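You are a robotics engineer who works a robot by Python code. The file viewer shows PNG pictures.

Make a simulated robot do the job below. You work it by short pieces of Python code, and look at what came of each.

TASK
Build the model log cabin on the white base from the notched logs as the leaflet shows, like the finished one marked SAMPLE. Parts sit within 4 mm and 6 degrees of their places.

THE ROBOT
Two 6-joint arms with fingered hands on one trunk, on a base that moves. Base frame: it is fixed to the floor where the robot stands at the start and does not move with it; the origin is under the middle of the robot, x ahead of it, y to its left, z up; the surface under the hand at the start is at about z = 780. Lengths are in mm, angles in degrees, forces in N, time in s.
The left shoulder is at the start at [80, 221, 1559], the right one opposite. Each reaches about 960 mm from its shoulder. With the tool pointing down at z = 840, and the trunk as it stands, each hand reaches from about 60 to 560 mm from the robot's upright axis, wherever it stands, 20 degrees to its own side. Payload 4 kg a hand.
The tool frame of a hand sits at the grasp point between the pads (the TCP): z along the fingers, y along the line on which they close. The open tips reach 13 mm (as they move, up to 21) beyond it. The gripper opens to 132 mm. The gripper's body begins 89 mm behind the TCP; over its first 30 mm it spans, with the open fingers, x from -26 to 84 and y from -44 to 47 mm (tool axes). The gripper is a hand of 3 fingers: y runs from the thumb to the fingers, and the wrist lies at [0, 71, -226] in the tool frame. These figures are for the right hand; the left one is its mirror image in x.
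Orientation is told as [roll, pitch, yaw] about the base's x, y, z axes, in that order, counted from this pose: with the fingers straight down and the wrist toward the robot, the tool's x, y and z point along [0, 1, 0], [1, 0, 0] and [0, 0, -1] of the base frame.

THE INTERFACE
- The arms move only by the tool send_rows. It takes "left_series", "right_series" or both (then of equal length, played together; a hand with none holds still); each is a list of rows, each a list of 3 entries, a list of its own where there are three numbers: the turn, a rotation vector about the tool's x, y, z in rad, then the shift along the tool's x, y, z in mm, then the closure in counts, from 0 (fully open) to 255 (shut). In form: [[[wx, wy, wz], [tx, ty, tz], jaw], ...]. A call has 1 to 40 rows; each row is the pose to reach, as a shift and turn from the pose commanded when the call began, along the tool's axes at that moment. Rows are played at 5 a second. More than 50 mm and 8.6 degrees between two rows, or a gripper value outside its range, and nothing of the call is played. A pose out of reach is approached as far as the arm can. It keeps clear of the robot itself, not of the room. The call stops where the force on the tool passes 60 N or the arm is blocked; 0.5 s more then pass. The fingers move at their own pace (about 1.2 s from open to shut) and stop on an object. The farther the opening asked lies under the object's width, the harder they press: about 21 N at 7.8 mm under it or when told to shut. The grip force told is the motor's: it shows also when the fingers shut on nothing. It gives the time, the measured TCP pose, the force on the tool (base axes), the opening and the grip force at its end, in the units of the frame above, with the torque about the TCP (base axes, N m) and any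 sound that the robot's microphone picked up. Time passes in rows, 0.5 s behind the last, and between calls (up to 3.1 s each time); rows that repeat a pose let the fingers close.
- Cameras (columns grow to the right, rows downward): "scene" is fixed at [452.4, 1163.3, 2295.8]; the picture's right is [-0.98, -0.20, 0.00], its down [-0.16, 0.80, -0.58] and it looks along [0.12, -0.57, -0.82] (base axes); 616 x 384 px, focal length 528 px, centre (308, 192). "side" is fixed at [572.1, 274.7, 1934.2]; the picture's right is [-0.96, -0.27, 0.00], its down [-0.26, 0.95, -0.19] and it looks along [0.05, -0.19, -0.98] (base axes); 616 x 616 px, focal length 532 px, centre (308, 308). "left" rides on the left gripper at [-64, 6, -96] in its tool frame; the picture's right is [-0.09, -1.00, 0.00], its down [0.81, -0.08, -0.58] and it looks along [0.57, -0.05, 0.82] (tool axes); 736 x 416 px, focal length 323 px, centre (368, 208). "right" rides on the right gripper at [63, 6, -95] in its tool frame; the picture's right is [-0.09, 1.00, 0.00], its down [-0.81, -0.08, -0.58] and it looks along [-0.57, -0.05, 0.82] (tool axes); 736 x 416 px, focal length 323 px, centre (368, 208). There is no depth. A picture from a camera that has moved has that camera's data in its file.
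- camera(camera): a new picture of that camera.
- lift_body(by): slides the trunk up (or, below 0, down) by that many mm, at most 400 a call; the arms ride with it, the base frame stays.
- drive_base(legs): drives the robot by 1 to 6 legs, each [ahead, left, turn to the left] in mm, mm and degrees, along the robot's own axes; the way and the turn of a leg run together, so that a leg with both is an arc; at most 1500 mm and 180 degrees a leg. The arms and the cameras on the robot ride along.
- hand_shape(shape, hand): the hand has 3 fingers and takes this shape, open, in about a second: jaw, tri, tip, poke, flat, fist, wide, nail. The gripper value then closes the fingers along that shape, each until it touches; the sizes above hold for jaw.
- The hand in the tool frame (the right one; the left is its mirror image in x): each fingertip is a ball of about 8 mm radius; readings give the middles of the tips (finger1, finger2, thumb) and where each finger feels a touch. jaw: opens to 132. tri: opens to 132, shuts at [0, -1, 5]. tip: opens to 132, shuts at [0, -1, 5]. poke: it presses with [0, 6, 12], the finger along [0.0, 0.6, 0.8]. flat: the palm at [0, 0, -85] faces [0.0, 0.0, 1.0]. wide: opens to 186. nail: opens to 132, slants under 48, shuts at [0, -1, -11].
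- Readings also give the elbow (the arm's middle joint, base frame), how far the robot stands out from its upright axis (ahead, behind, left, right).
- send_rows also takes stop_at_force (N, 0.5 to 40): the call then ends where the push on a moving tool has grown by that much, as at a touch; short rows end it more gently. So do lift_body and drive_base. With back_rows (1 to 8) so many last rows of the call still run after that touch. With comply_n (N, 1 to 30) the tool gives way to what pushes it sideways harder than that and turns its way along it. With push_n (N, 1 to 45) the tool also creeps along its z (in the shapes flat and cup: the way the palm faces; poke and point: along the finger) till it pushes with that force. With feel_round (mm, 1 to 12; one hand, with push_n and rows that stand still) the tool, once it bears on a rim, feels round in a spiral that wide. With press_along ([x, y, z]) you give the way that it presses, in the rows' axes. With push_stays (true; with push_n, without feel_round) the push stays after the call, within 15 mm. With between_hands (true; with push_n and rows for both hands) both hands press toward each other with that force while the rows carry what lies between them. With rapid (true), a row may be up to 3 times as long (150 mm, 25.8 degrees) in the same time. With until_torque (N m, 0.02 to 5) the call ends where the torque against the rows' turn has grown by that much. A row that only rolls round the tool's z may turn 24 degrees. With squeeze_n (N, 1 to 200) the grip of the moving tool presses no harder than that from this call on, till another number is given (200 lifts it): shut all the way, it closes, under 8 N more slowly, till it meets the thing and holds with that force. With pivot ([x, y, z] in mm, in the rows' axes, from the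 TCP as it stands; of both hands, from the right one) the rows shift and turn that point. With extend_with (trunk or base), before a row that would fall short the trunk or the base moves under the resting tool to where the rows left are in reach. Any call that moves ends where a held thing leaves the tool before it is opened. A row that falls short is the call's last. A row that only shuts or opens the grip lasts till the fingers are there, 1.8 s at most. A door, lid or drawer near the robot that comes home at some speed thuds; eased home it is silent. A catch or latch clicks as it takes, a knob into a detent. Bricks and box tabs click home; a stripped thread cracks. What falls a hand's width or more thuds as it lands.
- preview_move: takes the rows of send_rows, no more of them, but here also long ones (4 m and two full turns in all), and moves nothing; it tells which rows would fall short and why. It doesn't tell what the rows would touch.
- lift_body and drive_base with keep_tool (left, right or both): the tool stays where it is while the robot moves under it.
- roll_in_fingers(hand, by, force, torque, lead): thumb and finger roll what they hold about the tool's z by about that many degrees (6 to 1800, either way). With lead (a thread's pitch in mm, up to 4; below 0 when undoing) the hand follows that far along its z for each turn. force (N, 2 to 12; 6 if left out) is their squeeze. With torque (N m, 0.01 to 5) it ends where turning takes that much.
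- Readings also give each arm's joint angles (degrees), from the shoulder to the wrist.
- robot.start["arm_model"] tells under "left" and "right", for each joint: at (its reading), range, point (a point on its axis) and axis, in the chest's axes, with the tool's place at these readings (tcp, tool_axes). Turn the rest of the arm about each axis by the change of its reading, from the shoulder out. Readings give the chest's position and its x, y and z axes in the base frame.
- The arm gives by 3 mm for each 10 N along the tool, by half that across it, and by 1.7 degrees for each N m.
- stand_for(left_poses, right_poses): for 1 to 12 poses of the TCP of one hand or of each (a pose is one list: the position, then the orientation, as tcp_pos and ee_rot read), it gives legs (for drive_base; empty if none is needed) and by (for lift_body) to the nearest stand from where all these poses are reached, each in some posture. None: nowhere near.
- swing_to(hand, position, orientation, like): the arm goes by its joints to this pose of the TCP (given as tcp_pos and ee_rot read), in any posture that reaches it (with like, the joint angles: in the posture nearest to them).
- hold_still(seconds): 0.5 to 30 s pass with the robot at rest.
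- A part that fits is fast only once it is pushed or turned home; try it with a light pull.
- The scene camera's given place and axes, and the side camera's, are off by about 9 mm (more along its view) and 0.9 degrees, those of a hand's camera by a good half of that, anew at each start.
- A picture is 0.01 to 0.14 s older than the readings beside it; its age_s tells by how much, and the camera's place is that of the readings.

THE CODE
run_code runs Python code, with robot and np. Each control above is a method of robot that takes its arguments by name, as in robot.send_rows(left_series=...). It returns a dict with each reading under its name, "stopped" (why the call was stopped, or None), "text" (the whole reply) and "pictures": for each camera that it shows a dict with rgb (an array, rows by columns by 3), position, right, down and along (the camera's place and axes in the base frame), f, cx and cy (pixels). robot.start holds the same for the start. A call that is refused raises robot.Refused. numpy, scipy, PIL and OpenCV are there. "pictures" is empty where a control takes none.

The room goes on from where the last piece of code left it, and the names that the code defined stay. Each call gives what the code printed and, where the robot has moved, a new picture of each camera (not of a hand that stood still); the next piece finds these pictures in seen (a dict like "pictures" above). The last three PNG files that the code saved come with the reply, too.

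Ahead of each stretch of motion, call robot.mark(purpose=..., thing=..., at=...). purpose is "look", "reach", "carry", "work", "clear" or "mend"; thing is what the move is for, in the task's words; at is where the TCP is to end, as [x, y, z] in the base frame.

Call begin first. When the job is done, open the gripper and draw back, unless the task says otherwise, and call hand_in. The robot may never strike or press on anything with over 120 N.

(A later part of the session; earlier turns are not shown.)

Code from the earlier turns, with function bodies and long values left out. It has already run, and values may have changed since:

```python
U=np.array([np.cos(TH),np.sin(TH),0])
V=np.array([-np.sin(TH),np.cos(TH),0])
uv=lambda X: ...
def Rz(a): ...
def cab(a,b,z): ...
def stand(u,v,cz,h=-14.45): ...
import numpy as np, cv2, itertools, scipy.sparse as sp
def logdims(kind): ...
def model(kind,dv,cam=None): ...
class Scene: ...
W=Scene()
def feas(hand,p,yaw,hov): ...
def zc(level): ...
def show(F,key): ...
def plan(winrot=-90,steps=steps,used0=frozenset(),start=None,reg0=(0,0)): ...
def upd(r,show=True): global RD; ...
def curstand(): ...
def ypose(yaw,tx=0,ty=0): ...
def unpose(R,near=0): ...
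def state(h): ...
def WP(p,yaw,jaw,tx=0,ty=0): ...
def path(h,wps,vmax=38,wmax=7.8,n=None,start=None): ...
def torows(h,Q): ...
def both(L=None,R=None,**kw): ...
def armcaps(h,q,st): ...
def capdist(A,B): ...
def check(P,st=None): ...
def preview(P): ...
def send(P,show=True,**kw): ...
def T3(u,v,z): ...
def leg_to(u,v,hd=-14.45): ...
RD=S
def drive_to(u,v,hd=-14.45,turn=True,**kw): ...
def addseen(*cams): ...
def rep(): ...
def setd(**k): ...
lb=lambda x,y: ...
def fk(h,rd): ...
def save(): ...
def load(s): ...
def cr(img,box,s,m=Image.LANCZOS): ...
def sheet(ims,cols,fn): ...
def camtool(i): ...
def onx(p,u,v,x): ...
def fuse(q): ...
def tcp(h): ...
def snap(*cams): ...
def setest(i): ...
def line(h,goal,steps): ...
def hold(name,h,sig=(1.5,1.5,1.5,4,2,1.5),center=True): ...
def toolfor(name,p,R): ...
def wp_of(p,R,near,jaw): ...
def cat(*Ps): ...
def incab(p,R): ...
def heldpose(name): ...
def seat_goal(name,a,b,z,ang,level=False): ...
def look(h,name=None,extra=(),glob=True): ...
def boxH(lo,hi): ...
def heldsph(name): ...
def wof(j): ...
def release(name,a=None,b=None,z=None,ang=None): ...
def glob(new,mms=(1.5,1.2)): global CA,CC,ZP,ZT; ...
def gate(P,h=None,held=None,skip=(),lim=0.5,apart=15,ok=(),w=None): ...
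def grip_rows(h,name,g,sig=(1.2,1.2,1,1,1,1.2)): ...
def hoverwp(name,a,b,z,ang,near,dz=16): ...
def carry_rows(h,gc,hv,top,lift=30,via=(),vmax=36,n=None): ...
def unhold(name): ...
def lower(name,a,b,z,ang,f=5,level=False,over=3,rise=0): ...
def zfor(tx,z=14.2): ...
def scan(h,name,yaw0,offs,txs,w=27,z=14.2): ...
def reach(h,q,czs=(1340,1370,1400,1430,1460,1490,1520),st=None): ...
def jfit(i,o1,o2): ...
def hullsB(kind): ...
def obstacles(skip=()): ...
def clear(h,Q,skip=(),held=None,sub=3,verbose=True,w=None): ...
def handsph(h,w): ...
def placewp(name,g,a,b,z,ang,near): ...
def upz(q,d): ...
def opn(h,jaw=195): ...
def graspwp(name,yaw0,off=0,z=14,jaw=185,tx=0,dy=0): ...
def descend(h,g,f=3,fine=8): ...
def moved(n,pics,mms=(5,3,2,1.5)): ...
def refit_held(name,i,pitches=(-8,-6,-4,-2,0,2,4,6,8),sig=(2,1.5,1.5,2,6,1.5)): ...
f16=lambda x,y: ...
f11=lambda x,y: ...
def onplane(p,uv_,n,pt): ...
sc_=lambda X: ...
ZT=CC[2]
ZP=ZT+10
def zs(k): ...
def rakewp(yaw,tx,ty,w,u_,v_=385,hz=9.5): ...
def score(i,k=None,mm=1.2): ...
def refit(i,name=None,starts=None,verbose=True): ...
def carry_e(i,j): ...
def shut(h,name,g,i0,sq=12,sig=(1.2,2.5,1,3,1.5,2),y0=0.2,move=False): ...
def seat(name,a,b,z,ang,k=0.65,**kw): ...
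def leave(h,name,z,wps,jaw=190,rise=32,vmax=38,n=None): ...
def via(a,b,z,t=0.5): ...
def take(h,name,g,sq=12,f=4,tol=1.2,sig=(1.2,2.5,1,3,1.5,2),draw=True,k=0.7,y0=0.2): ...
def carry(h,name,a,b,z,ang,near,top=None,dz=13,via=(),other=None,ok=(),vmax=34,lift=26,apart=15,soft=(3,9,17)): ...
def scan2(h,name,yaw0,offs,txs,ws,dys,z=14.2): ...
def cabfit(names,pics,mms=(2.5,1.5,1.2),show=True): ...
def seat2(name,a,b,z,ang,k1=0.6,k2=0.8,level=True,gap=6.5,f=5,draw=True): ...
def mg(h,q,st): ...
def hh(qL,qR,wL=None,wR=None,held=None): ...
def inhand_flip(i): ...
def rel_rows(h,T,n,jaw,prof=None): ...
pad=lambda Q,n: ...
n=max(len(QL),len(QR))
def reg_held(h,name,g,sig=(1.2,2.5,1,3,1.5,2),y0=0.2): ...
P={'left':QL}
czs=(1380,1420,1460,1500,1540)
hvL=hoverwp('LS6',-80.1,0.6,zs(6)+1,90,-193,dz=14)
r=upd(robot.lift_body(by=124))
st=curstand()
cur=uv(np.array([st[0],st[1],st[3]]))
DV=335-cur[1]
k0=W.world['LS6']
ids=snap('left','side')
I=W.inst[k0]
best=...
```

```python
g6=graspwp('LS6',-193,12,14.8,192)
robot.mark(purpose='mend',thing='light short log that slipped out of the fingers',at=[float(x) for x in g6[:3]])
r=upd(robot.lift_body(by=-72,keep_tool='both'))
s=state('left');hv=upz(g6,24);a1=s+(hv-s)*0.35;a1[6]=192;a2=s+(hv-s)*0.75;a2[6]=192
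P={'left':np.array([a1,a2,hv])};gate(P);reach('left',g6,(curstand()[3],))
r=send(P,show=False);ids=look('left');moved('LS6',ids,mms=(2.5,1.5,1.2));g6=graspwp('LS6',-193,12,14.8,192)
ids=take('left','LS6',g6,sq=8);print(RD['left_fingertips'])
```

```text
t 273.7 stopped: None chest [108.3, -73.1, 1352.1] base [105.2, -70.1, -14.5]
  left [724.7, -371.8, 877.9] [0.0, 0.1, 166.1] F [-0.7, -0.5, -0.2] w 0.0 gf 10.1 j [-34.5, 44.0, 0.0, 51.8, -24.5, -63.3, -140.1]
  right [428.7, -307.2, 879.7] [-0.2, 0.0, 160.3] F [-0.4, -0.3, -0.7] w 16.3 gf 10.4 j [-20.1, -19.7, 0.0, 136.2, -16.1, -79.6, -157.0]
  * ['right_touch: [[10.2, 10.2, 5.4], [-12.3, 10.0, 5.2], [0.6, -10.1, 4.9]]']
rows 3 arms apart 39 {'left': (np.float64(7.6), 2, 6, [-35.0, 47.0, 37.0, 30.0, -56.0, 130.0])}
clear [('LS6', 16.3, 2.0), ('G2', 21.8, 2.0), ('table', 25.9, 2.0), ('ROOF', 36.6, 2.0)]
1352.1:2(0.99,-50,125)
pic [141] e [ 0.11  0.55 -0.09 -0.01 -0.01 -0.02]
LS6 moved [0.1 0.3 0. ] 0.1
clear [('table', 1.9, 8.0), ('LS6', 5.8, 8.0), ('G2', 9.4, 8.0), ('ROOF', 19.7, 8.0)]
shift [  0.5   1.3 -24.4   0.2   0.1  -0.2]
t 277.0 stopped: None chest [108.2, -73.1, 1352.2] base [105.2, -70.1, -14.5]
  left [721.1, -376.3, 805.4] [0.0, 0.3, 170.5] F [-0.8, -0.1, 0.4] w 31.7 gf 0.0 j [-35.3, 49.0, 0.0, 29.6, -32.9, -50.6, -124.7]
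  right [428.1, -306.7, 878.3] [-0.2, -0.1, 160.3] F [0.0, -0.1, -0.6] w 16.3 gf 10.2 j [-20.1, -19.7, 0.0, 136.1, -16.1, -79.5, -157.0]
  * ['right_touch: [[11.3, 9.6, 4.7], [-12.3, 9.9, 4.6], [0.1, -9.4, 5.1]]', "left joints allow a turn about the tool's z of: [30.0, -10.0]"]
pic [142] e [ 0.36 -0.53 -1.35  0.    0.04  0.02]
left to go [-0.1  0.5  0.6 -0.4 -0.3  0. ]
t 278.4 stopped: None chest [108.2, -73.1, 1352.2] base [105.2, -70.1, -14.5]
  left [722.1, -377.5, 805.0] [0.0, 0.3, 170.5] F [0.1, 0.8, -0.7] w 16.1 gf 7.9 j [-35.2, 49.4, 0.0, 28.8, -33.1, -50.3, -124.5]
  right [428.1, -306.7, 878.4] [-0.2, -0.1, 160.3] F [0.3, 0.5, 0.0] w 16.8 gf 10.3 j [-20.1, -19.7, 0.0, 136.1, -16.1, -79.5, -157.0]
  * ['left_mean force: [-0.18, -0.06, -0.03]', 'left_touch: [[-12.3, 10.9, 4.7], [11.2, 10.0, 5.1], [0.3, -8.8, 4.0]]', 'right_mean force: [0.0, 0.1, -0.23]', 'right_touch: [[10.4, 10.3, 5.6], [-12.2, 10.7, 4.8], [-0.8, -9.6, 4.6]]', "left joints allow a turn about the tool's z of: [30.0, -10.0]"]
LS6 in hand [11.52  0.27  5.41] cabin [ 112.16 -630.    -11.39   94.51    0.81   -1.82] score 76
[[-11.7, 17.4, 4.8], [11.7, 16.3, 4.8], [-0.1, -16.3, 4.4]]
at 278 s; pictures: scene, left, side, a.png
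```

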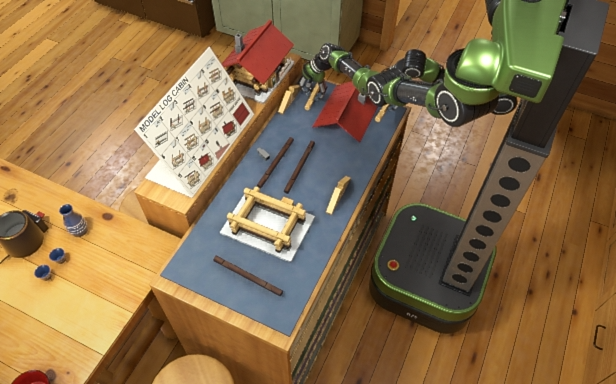

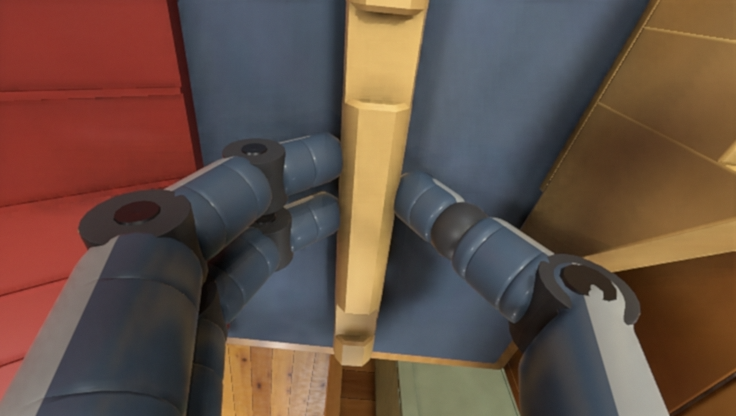

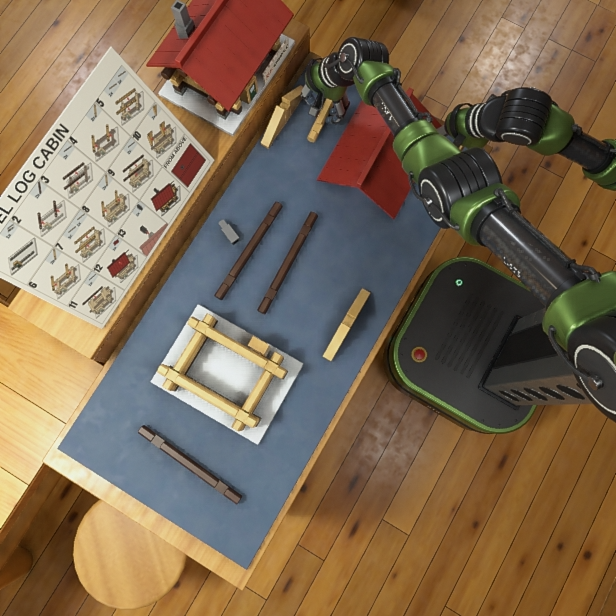

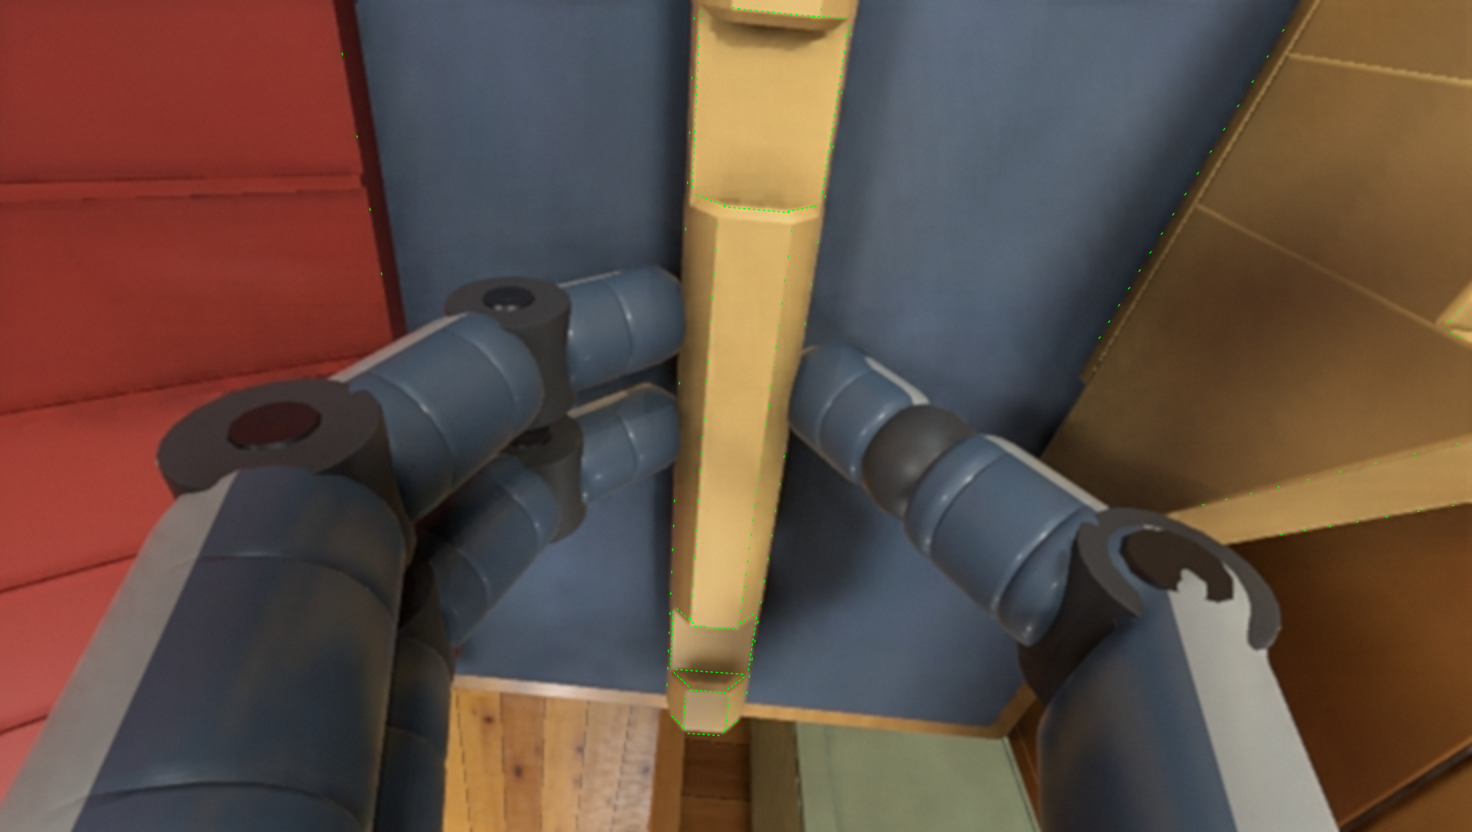

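```python
hvL=hoverwp('LS6',-80.1,0.6,zs(6)+1,90,-193,dz=14)
st=curstand();cur=uv(np.array([st[0],st[1],st[3]]));DV=335-cur[1]
preL=hvL.copy();preL[:3]-=DV*V;preL[2]=hvL[2]+24
gc=opn('left',255);pre=np.array([upz(gc,d) for d in (2,6,12,22)])
m1=via(gc,preL,ZT+85,0.12);m1[:2]=T3(785,-140,0)[:2];m2=via(gc,preL,ZT+122,0.6);m2[:2]=T3(700,10,0)[:2]
QL=np.vstack([pre,path('left',[upz(gc,45),m1,m2,preL],start=pre[-1],vmax=30)])
preR=WP(T3(560,105-DV,ZT+122),163,255);sR=state('right')
QR=np.vstack([np.tile(sR,(len(QL)-6,1)),path('right',[via(sR,preR,ZT+116,0.4),preR],n=6)])
P={'left':QL,'right':QR};d_,m_=check(P);cl=clear('left',QL,held='LS6');cr_=clear('right',QR,held='LS5')
assert d_>15 and m_>0 and min(cr_.values())>10
robot.mark(purpose='carry',thing='two light short logs (step 8)',at=[float(x) for x in upz(hvL,-14)[:3]])
r=send(P)
```

```text
rows 18 arms apart 38 {'left': (np.float64(1.6), 0, 10, [-20.0, 1.0, 124.0, 13.0, -89.0, 164.0]), 'right': (np.float64(-6.8), 17, 5, [-1.0, -8.0, 132.0, -1.0, -85.0, -179.0])}
clear [('*table', -1.0, 0.0), ('table', 2.5, 0.0), ('G2', 13.6, 0.0), ('*ROOF', 23.1, 15.0), ('ROOF', 25.2, 0.0)]
clear [('*ROOF', 33.6, 17.0)]
Traceback (most recent call last):
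  File "code142", line 10, in <module>
    assert d_>15 and m_>0 and min(cr_.values())>10
           ^^^^^^^^^^^^^^^^^^^^^^^^^^^^^^^^^^^^^^^
AssertionError
at 278 s; pictures: none, as the robot has not moved
```

```python
preR=WP(T3(520,165-DV,ZT+118),157,255)
QR=np.vstack([np.tile(sR,(len(QL)-4,1)),path('right',[preR],n=4)])
P={'left':QL,'right':QR};d_,m_=check(P);cr_=clear('right',QR,held='LS5')
assert d_>15 and m_>0 and min(cr_.values())>10
robot.mark(purpose='carry',thing='two light short logs (step 8)',at=[float(x) for x in upz(hvL,-14)[:3]])
r=send(P)
```

```text
rows 18 arms apart 38 {'left': (np.float64(1.6), 0, 10, [-20.0, 1.0, 124.0, 13.0, -89.0, 164.0]), 'right': (np.float64(10.4), 17, 2, [14.0, -13.0, 137.0, -14.0, -86.0, -162.0])}
clear []
t 283.3 stopped: None chest [108.4, -71.1, 1352.2] base [105.2, -70.1, -14.5]
  left [590.6, -89.1, 917.3] [-0.7, -1.8, 165.6] F [0.5, -0.6, -0.4] w 16.0 gf 8.4 j [-19.7, 1.4, 0.0, 124.1, -12.8, -89.1, -164.2]
  right [450.0, -335.8, 907.1] [0.0, 0.1, 157.1] F [-0.4, -0.4, 0.1] w 16.7 gf 10.4 j [-13.8, -13.6, 0.0, 136.5, -14.1, -85.1, -161.5]
  * ['left_touch: [[-11.6, 9.6, 5.4], [10.9, 10.7, 5.9], [0.1, -10.4, 4.4]]', 'right_touch: [[11.1, 10.5, 5.5], [-12.2, 10.7, 5.3], [0.1, -9.1, 4.0]]', "left joints allow a turn about the tool's z of: [0.0, -60.0]", "right joints allow a turn about the tool's z of: [60.0, -10.0]"]
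at 283 s; pictures: scene, right, left, side
```

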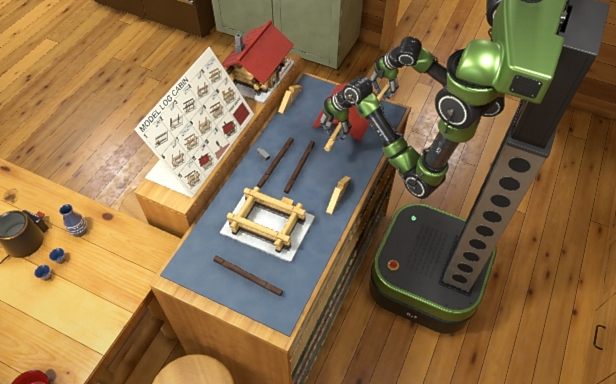

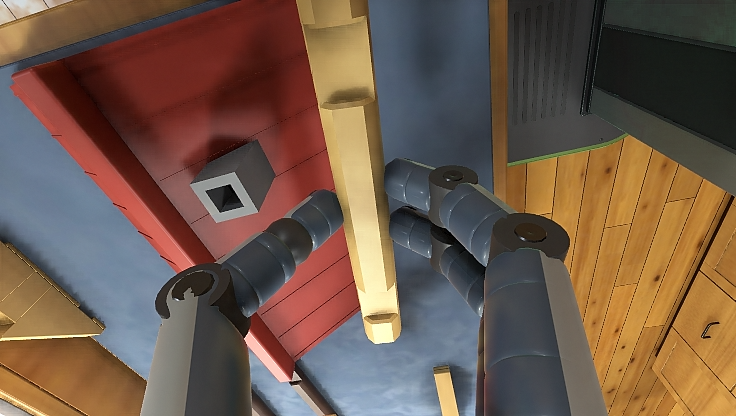

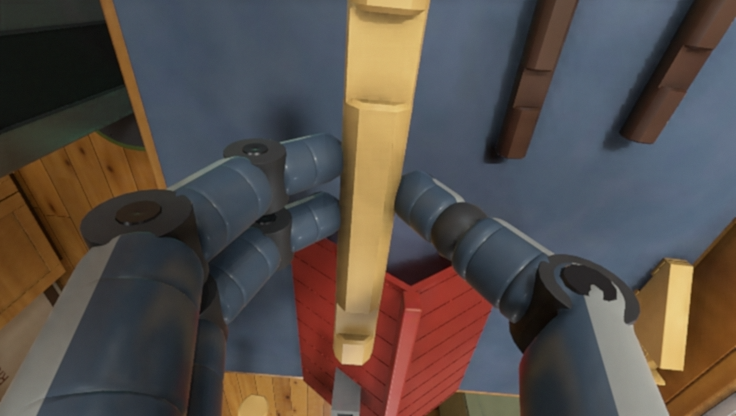

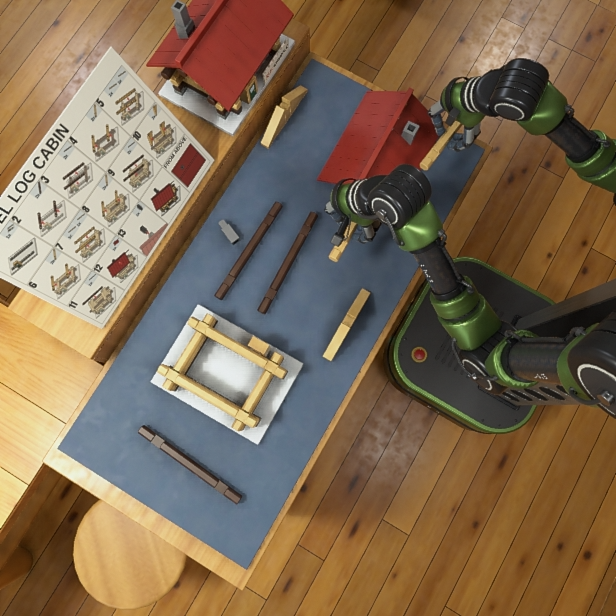

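```python
r=upd(robot.lift_body(by=128,keep_tool='both'),show=False);assert not r['stopped']
r=drive_to(118,335)
ids=look('left','LS6',extra=('side',));W.draw(ids[0],None,2,'a.png')
```

```text
t 288.5 stopped: None chest [201.7, 297.1, 1478.7] base [202.7, 296.4, -14.8]
  left [684.3, 281.2, 918.7] [-1.1, -1.5, 165.6] F [0.4, -0.6, 0.2] w 16.3 gf 7.6 j [-20.0, -5.0, 0.0, 108.6, -14.2, -67.7, -158.9]
  right [544.9, 31.2, 906.7] [-0.1, 0.1, 157.0] F [1.2, -0.1, -0.5] w 17.5 gf 9.2 j [-13.8, -19.1, 0.0, 118.9, -15.8, -62.8, -155.4]
  * ['left_touch: [[-12.7, 11.0, 4.6], [10.3, 9.7, 5.1], [-0.2, -10.0, 4.4]]', 'right_touch: [[11.0, 9.6, 5.3], [-11.4, 10.7, 5.3], [-0.7, -10.3, 3.5]]']
stand [ 116.2  338.1 1478.7] -14.7
pic [144, 145] e [-0.35  0.29  0.53  0.15 -0.08 -0.05]
LS6 in hand [11.62 -0.36 15.41] cabin [-78.85   2.65 103.64  89.42  -1.15  -0.04]
at 288 s; pictures: scene, right, left, side, a.png
```

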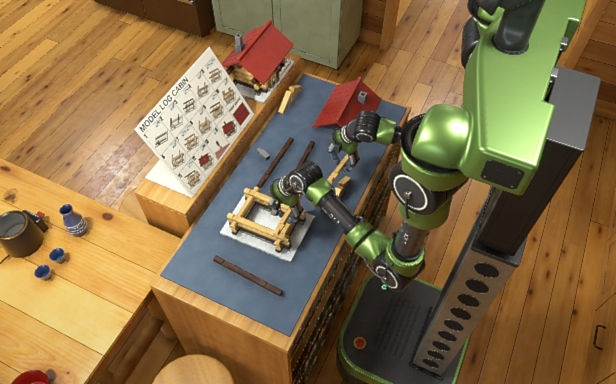

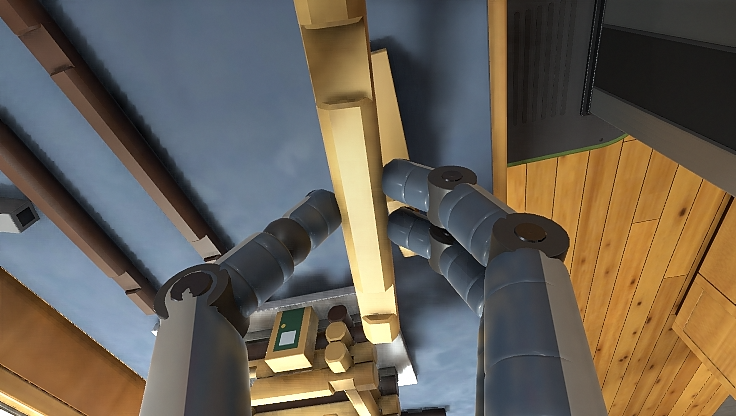

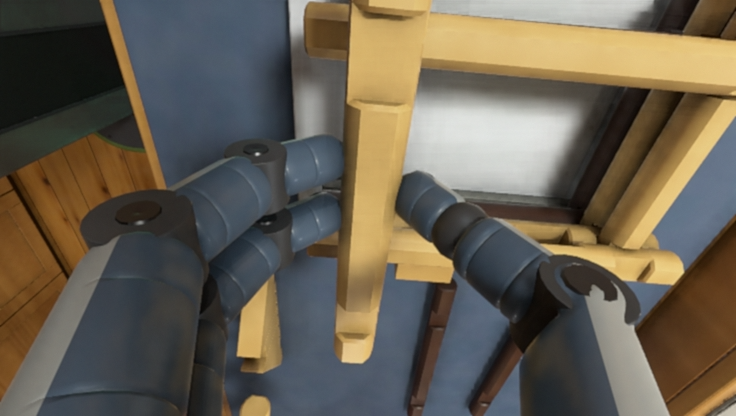

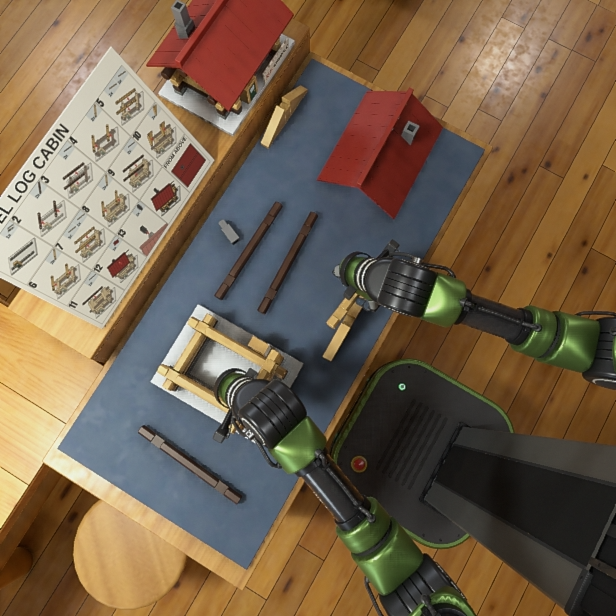

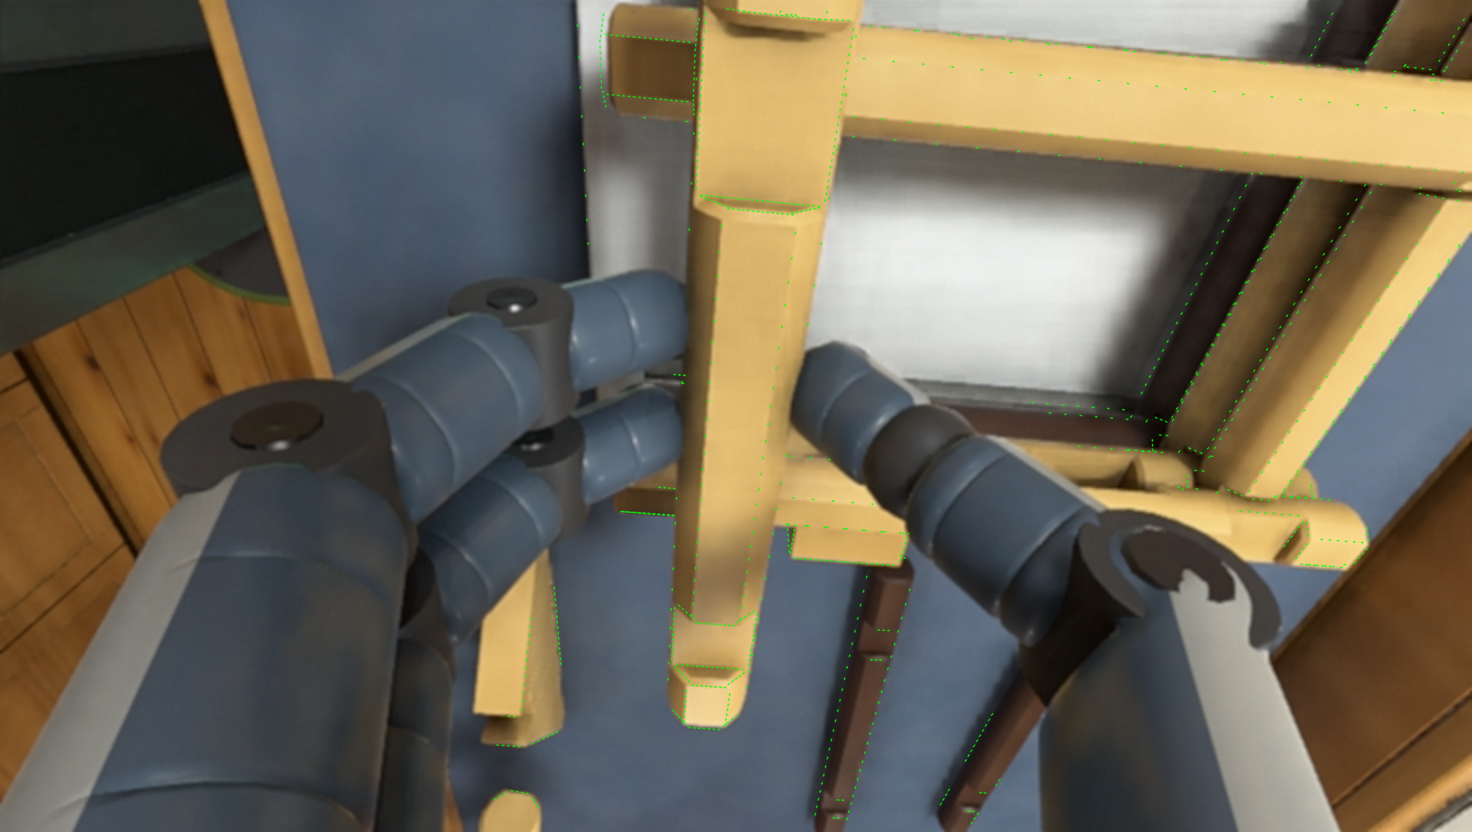

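```python
refit(ids[0],'LS6',starts=[(0,0,0),(-2,0,0),(-2,1,-1),(-2,-1,1),(-3,0,0),(0,0,-2)])
cabfit(['LL2','LW2'],ids,mms=(1.5,1.2));setest(ids[0]);print(incab(*heldpose('LS6')))
W.draw(ids[0],None,2,'b.png')
```

```text
(0, 0, 0) 330 [-0.3  0.3  0.5]; (-2, 0, 0) 320 [-0.5  0.4  0.3]; (-2, 1, -1) 323 [-0.6  0.3  0.3]; (-2, -1, 1) 318 [-0.4  0.3  0.2]; (-3, 0, 0) 316 [-0.5  0.3  0.2]; (0, 0, -2) 325 [-0.5  0.3  0.4]; 
best e [-0.35  0.28  0.5   0.14 -0.08 -0.04]
LS6 in hand [11.57 -0.33 15.26] cabin [-78.88   2.68 103.76  89.43  -1.31   0.08]
LL2 [  0.94  56.33  52.33 179.82  -0.     0.  ]
LW2 [  0.27 -53.75  52.43  -0.33  -0.     0.  ]
[-78.87   2.66 103.89  89.43  -1.33   0.09]
at 288 s; pictures: b.png
```

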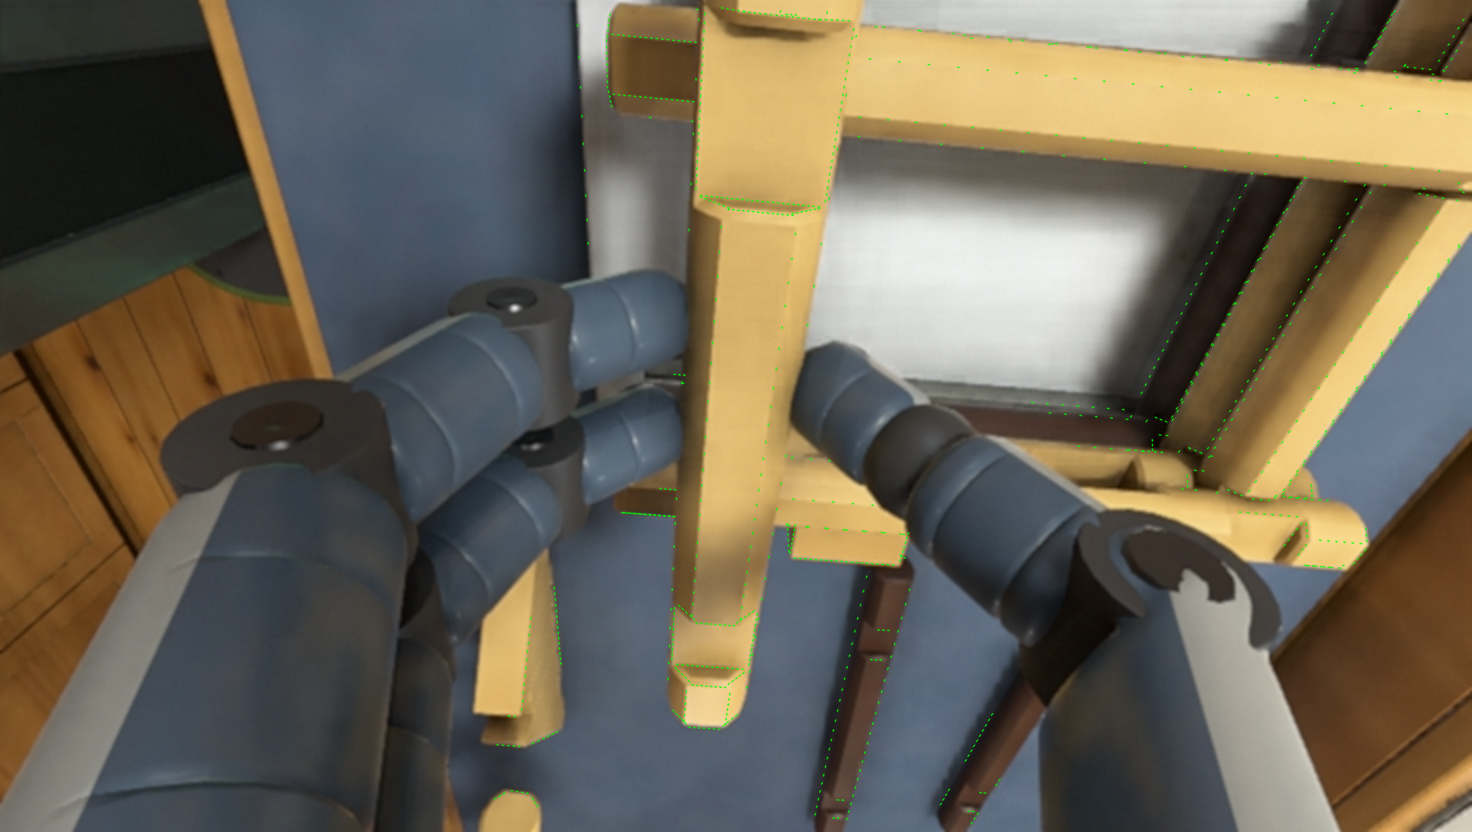

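```python
ids=seat2('LS6',-79.8,0.7,zs(6)+1,90,k1=0.85)
```

```text
pic [146] e [-0.72  0.16 -0.17  0.15 -0.12 -0.02]
LS6 in hand [11.48 -0.3  15.11] cabin [-79.56   2.57  68.79  89.9   -0.28   0.43]
shift [-0.58 -1.37 -6.49  0.1   0.    0.  ]
t 292.6 stopped: None chest [202.5, 300.1, 1478.5] base [202.7, 296.7, -14.8]
  left [682.9, 280.7, 875.8] [0.3, -1.6, 166.2] F [0.8, 1.0, 2.1] w 16.4 gf 8.2 j [-19.8, -5.5, 0.0, 101.9, -14.4, -60.5, -156.3]
  right [545.6, 33.0, 907.9] [0.0, 0.1, 157.0] F [-0.9, 0.5, -0.4] w 17.4 gf 10.2 j [-13.8, -19.1, 0.0, 118.9, -15.8, -62.8, -155.4]
  * ['left_touch: [[-12.4, 9.2, 4.3], [11.1, 9.6, 4.1], [-0.2, -9.6, 3.4]]', 'right_touch: [[10.4, 9.7, 4.6], [-12.0, 9.6, 4.2], [-0.4, -10.3, 4.3]]', "left joints allow a turn about the tool's z of: [10.0, -100.0]"]
height over seat -0.7 torque [-0.01, -0.04, 0.01]
pic [147] e [-0.26  0.6   0.    0.1  -0.08 -0.09]
LS6 in hand [11.56 -0.26 14.83] cabin [-79.67   1.33  61.22  89.64   0.83  -0.08]
at 293 s; pictures: scene, left, side, a.png
```

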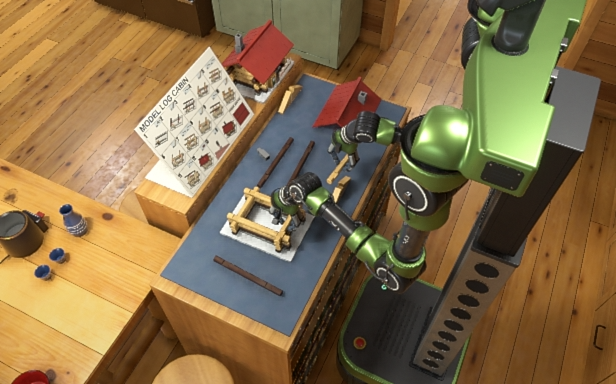

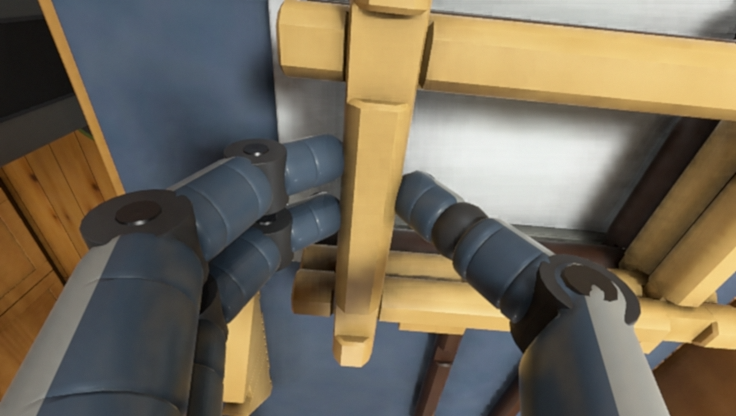

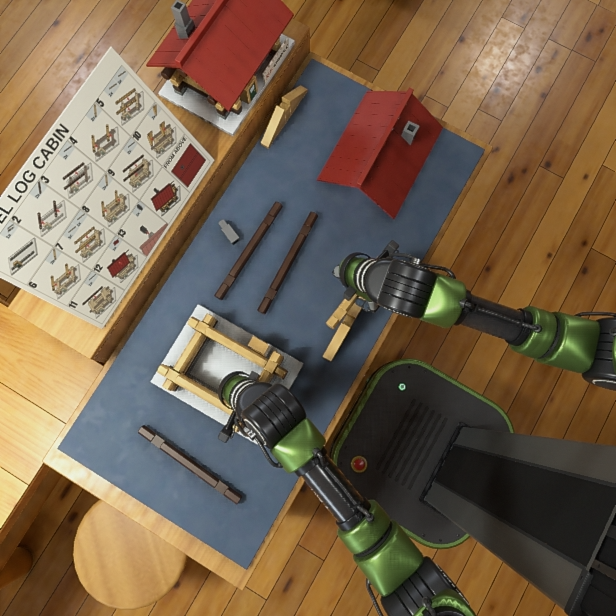

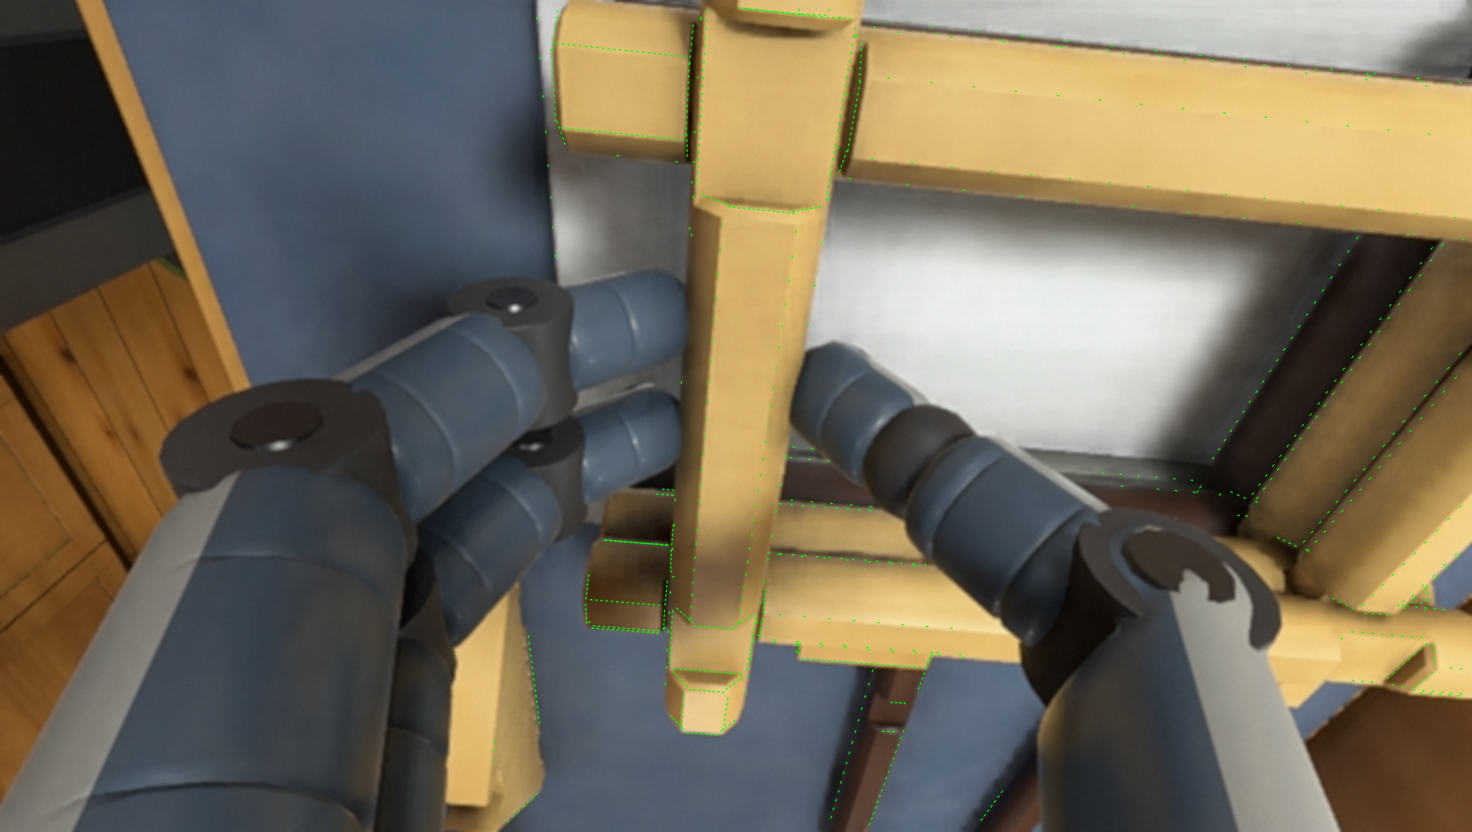

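```python
gd=graspwp('DL1',-105,0,15.0,188);hvd=upz(gd,28);s=opn('left',190);print(gd)
QL=leave('left','LS6',zs(6)+0.6,[via(s,hvd,ZT+122,0.4),via(s,hvd,ZT+85,0.92),hvd],jaw=192,rise=32,vmax=36)
hv=hoverwp('LS5',80.4,0.4,zs(6)+1.3,90,167,dz=14);sR=state('right')
QR=path('right',[via(sR,hv,ZT+135,0.55),via(sR,hv,hv[2]+16,0.95),hv],vmax=32);QR=np.vstack([np.tile(sR,(6,1)),QR])
n=max(len(QL),len(QR));P={'left':pad(QL,n),'right':pad(QR,n)};print(check(P));clear('left',P['left']);clear('right',P['right'],held='LS5')
for dv in (40,80):
    q=upz(hvd,10);q[:3]+=dv*V;print(dv,check({'left':np.array([q]),'right':np.array([hv])}))
```

```text
[ 775.62120481  445.93606535  804.10281001 -108.24329409    0.            0.          188.        ]
rows 19 arms apart 23 {'left': (np.float64(14.7), 1, 7, [-1.0, 9.0, 78.0, 40.0, -86.0, 91.0]), 'right': (np.float64(15.8), 0, 11, [33.0, 35.0, 49.0, -24.0, -53.0, -138.0])}
(np.float64(23.22206711439958), np.float64(14.687141878054149))
clear [('LS6', 5.8, 0.0), ('LS4', 12.8, 0.0), ('LL2', 14.8, 0.0), ('DL1', 20.0, 14.0), ('LL1', 23.7, 0.0), ('LS2', 28.9, 0.0), ('table', 30.1, 14.0)]
clear [('*LL2', 8.4, 18.0), ('*LW2', 8.7, 18.0), ('*LS3', 14.7, 18.0), ('LS3', 19.6, 18.0), ('*LL1', 26.2, 18.0), ('*LW1', 27.1, 18.0), ('*LS6', 29.7, 9.7)]
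rows 1 arms apart 55 {'left': (np.float64(30.9), 0, 0, [5.0, 9.0, 80.0, 40.0, -84.0, 96.0]), 'right': (np.float64(18.4), 0, 0, [33.0, 35.0, 49.0, -24.0, -53.0, -138.0])}
40 (np.float64(54.69582080646444), np.float64(18.356321706304612))
rows 1 arms apart 92 {'left': (np.float64(34.4), 0, 0, [10.0, 10.0, 79.0, 39.0, -81.0, 100.0]), 'right': (np.float64(18.4), 0, 0, [33.0, 35.0, 49.0, -24.0, -53.0, -138.0])}
80 (np.float64(91.66956954488373), np.float64(18.356321706304612))
at 293 s; pictures: none, as the robot has not moved
```

```python
preview(P)
robot.mark(purpose='carry',thing='light short log (step 8, far end)',at=[float(x) for x in upz(hv,-14)[:3]])
r=send(P);ids=look('right','LS5',extra=('side',));W.draw(ids[0],None,2,'a.png')
```

```text
every row is in reach
left fingertips at the last pose, as now bent (base frame): [[759.0, 434.0, 825.0], [782.0, 427.0, 825.0], [780.0, 461.0, 826.0]]
right fingertips at the last pose, as now bent (base frame): [[818.0, 222.0, 885.0], [823.0, 246.0, 886.0], [852.0, 226.0, 885.0]]
t 298.5 stopped: None chest [204.3, 300.7, 1478.5] base [202.7, 296.7, -14.8]
  left [776.7, 447.5, 830.8] [0.3, -0.2, -108.1] F [0.0, -0.2, -0.1] w 34.3 gf 0.1 j [-0.3, 8.2, 0.0, 78.8, -39.9, -85.4, -90.1]
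  right [836.6, 230.9, 889.7] [0.1, -2.1, 165.3] F [0.8, 0.2, -0.6] w 17.4 gf 9.6 j [-32.9, 34.3, 0.0, 50.0, -24.6, -53.6, -137.9]
  * ['right_touch: [[11.3, 9.7, 5.2], [-12.0, 10.2, 4.5], [0.3, -10.8, 4.4]]', "left joints allow a turn about the tool's z of: [70.0, -60.0]", "right joints allow a turn about the tool's z of: [40.0, -20.0]"]
pic [148, 149] e [-0.64  0.27  0.04 -0.12 -0.06 -0.07]
LS5 in hand [-0.17 -0.52 15.38] cabin [80.82  0.78 75.71 89.85 -0.31  2.62]
at 298 s; pictures: scene, right, left, side, a.png
```

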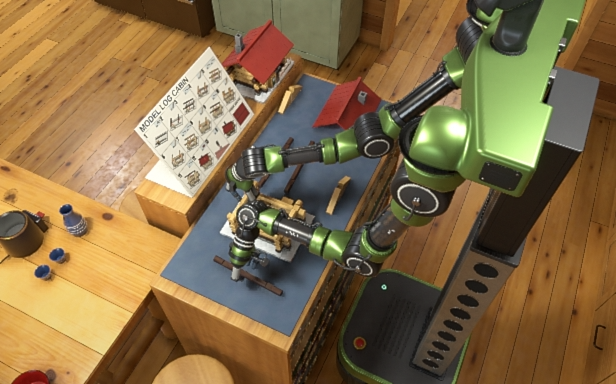

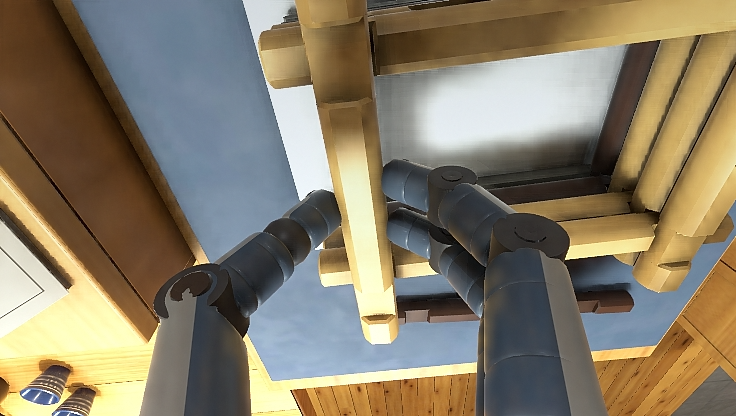

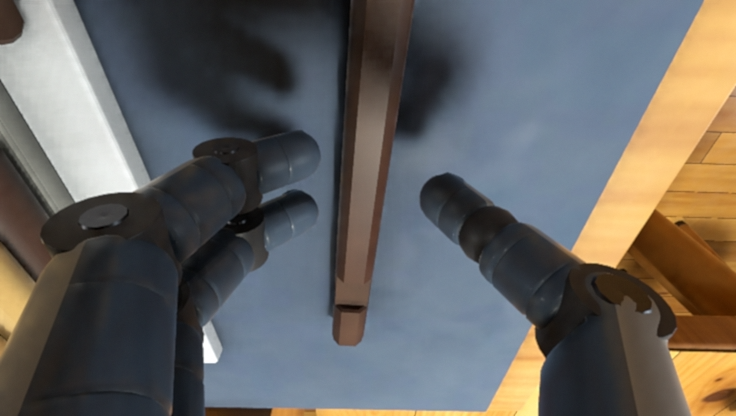

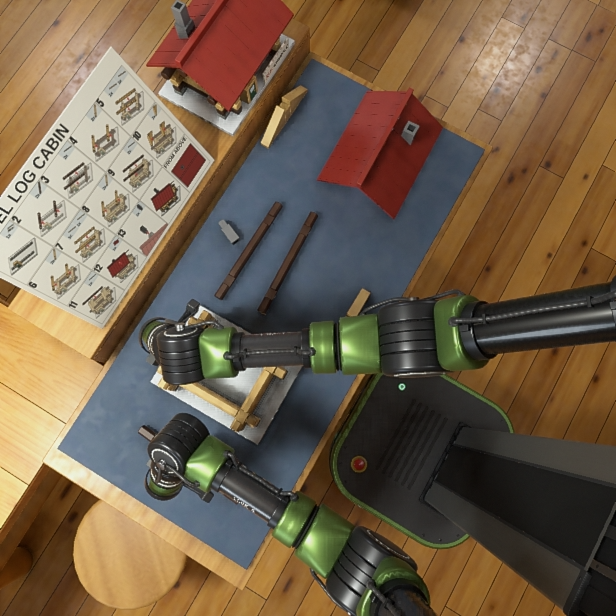

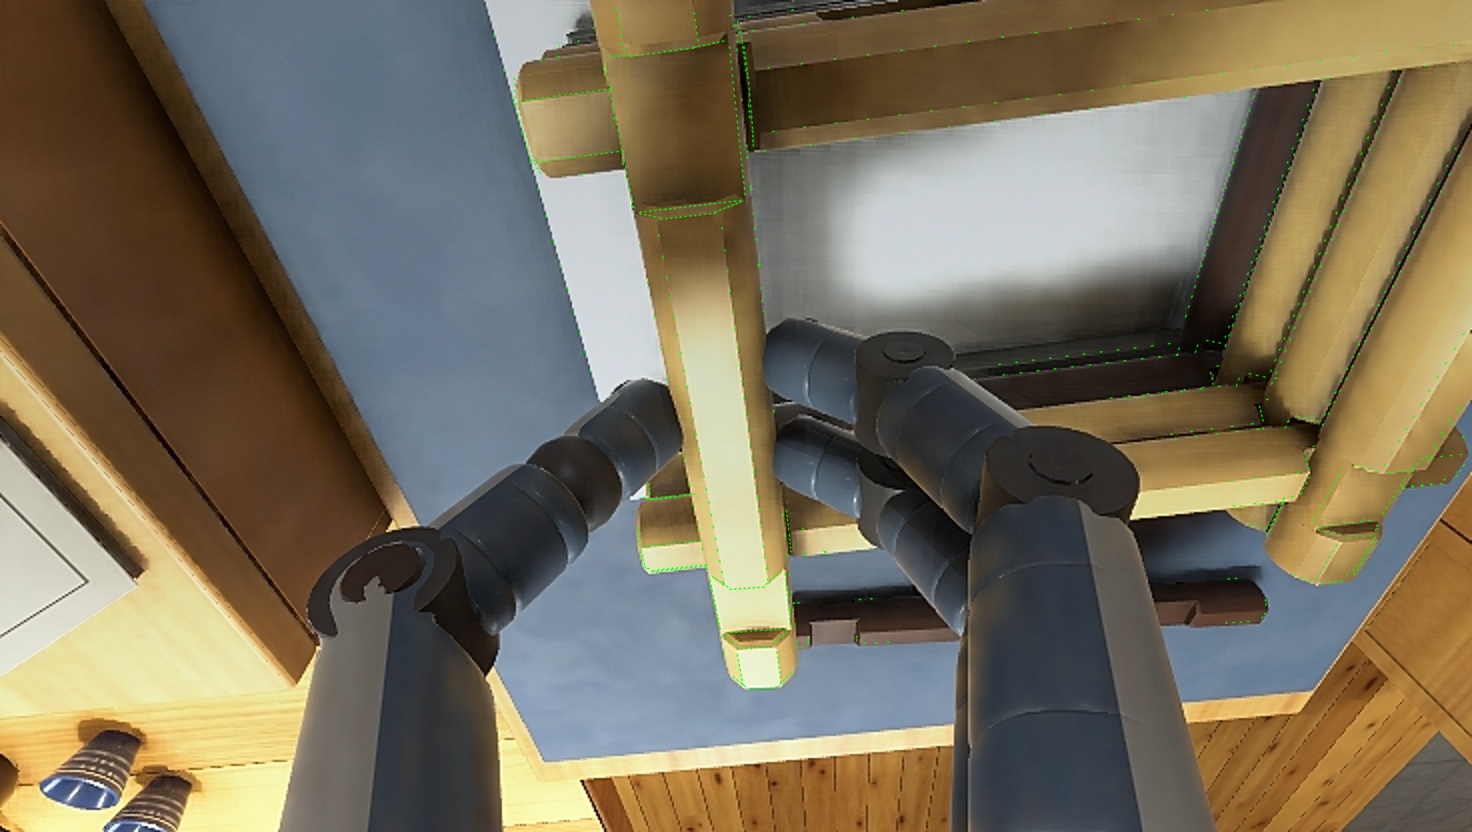

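```python
ids=seat2('LS5',80.5,0.5,zs(6)+1.2,90)
```

```text
pic [150] e [-0.29  0.23  0.33 -0.11  0.04  0.04]
LS5 in hand [-0.15 -0.46 15.33] cabin [80.86  0.28 70.   90.08 -0.1   0.37]
shift [-0.26  0.25 -7.5  -0.08  0.    0.  ]
t 301.7 stopped: stopped in row 9 (right hand): the force on the tool changed by as much as was asked; the commanded pose now lies on the row's line, as far along as the tool got chest [204.4, 301.0, 1478.5] base [202.7, 296.7, -14.8]
  left [777.0, 447.6, 830.7] [0.3, -0.3, -108.1] F [-0.2, 0.4, 0.1] w 34.3 gf 0.0 j [-0.3, 8.3, 0.0, 78.8, -39.9, -85.4, -90.1]
  right [834.9, 231.3, 874.7] [0.1, 0.5, 165.4] F [0.1, 1.3, 0.4] w 17.7 gf 10.3 j [-33.5, 32.8, 0.0, 49.6, -27.7, -50.3, -135.0]
  * ['right_touch: [[10.8, 8.8, 5.1], [-12.0, 10.3, 3.2], [0.4, -9.3, 3.6]]', "right joints allow a turn about the tool's z of: [40.0, -20.0]", "stopped in row 9 (right hand): the force on the tool changed by as much as was asked; the commanded pose now lies on the row's line, as far along as the tool got"]
height over seat -2.2 torque [0.0, -0.04, 0.01]
pic [151] e [ 0.07  0.48  0.74 -0.1   0.05  0.1 ]
LS5 in hand [-0.22 -0.67 15.07] cabin [80.7   0.83 61.96 89.96  0.03 -0.16]
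at 302 s; pictures: scene, right, side, a.png
```

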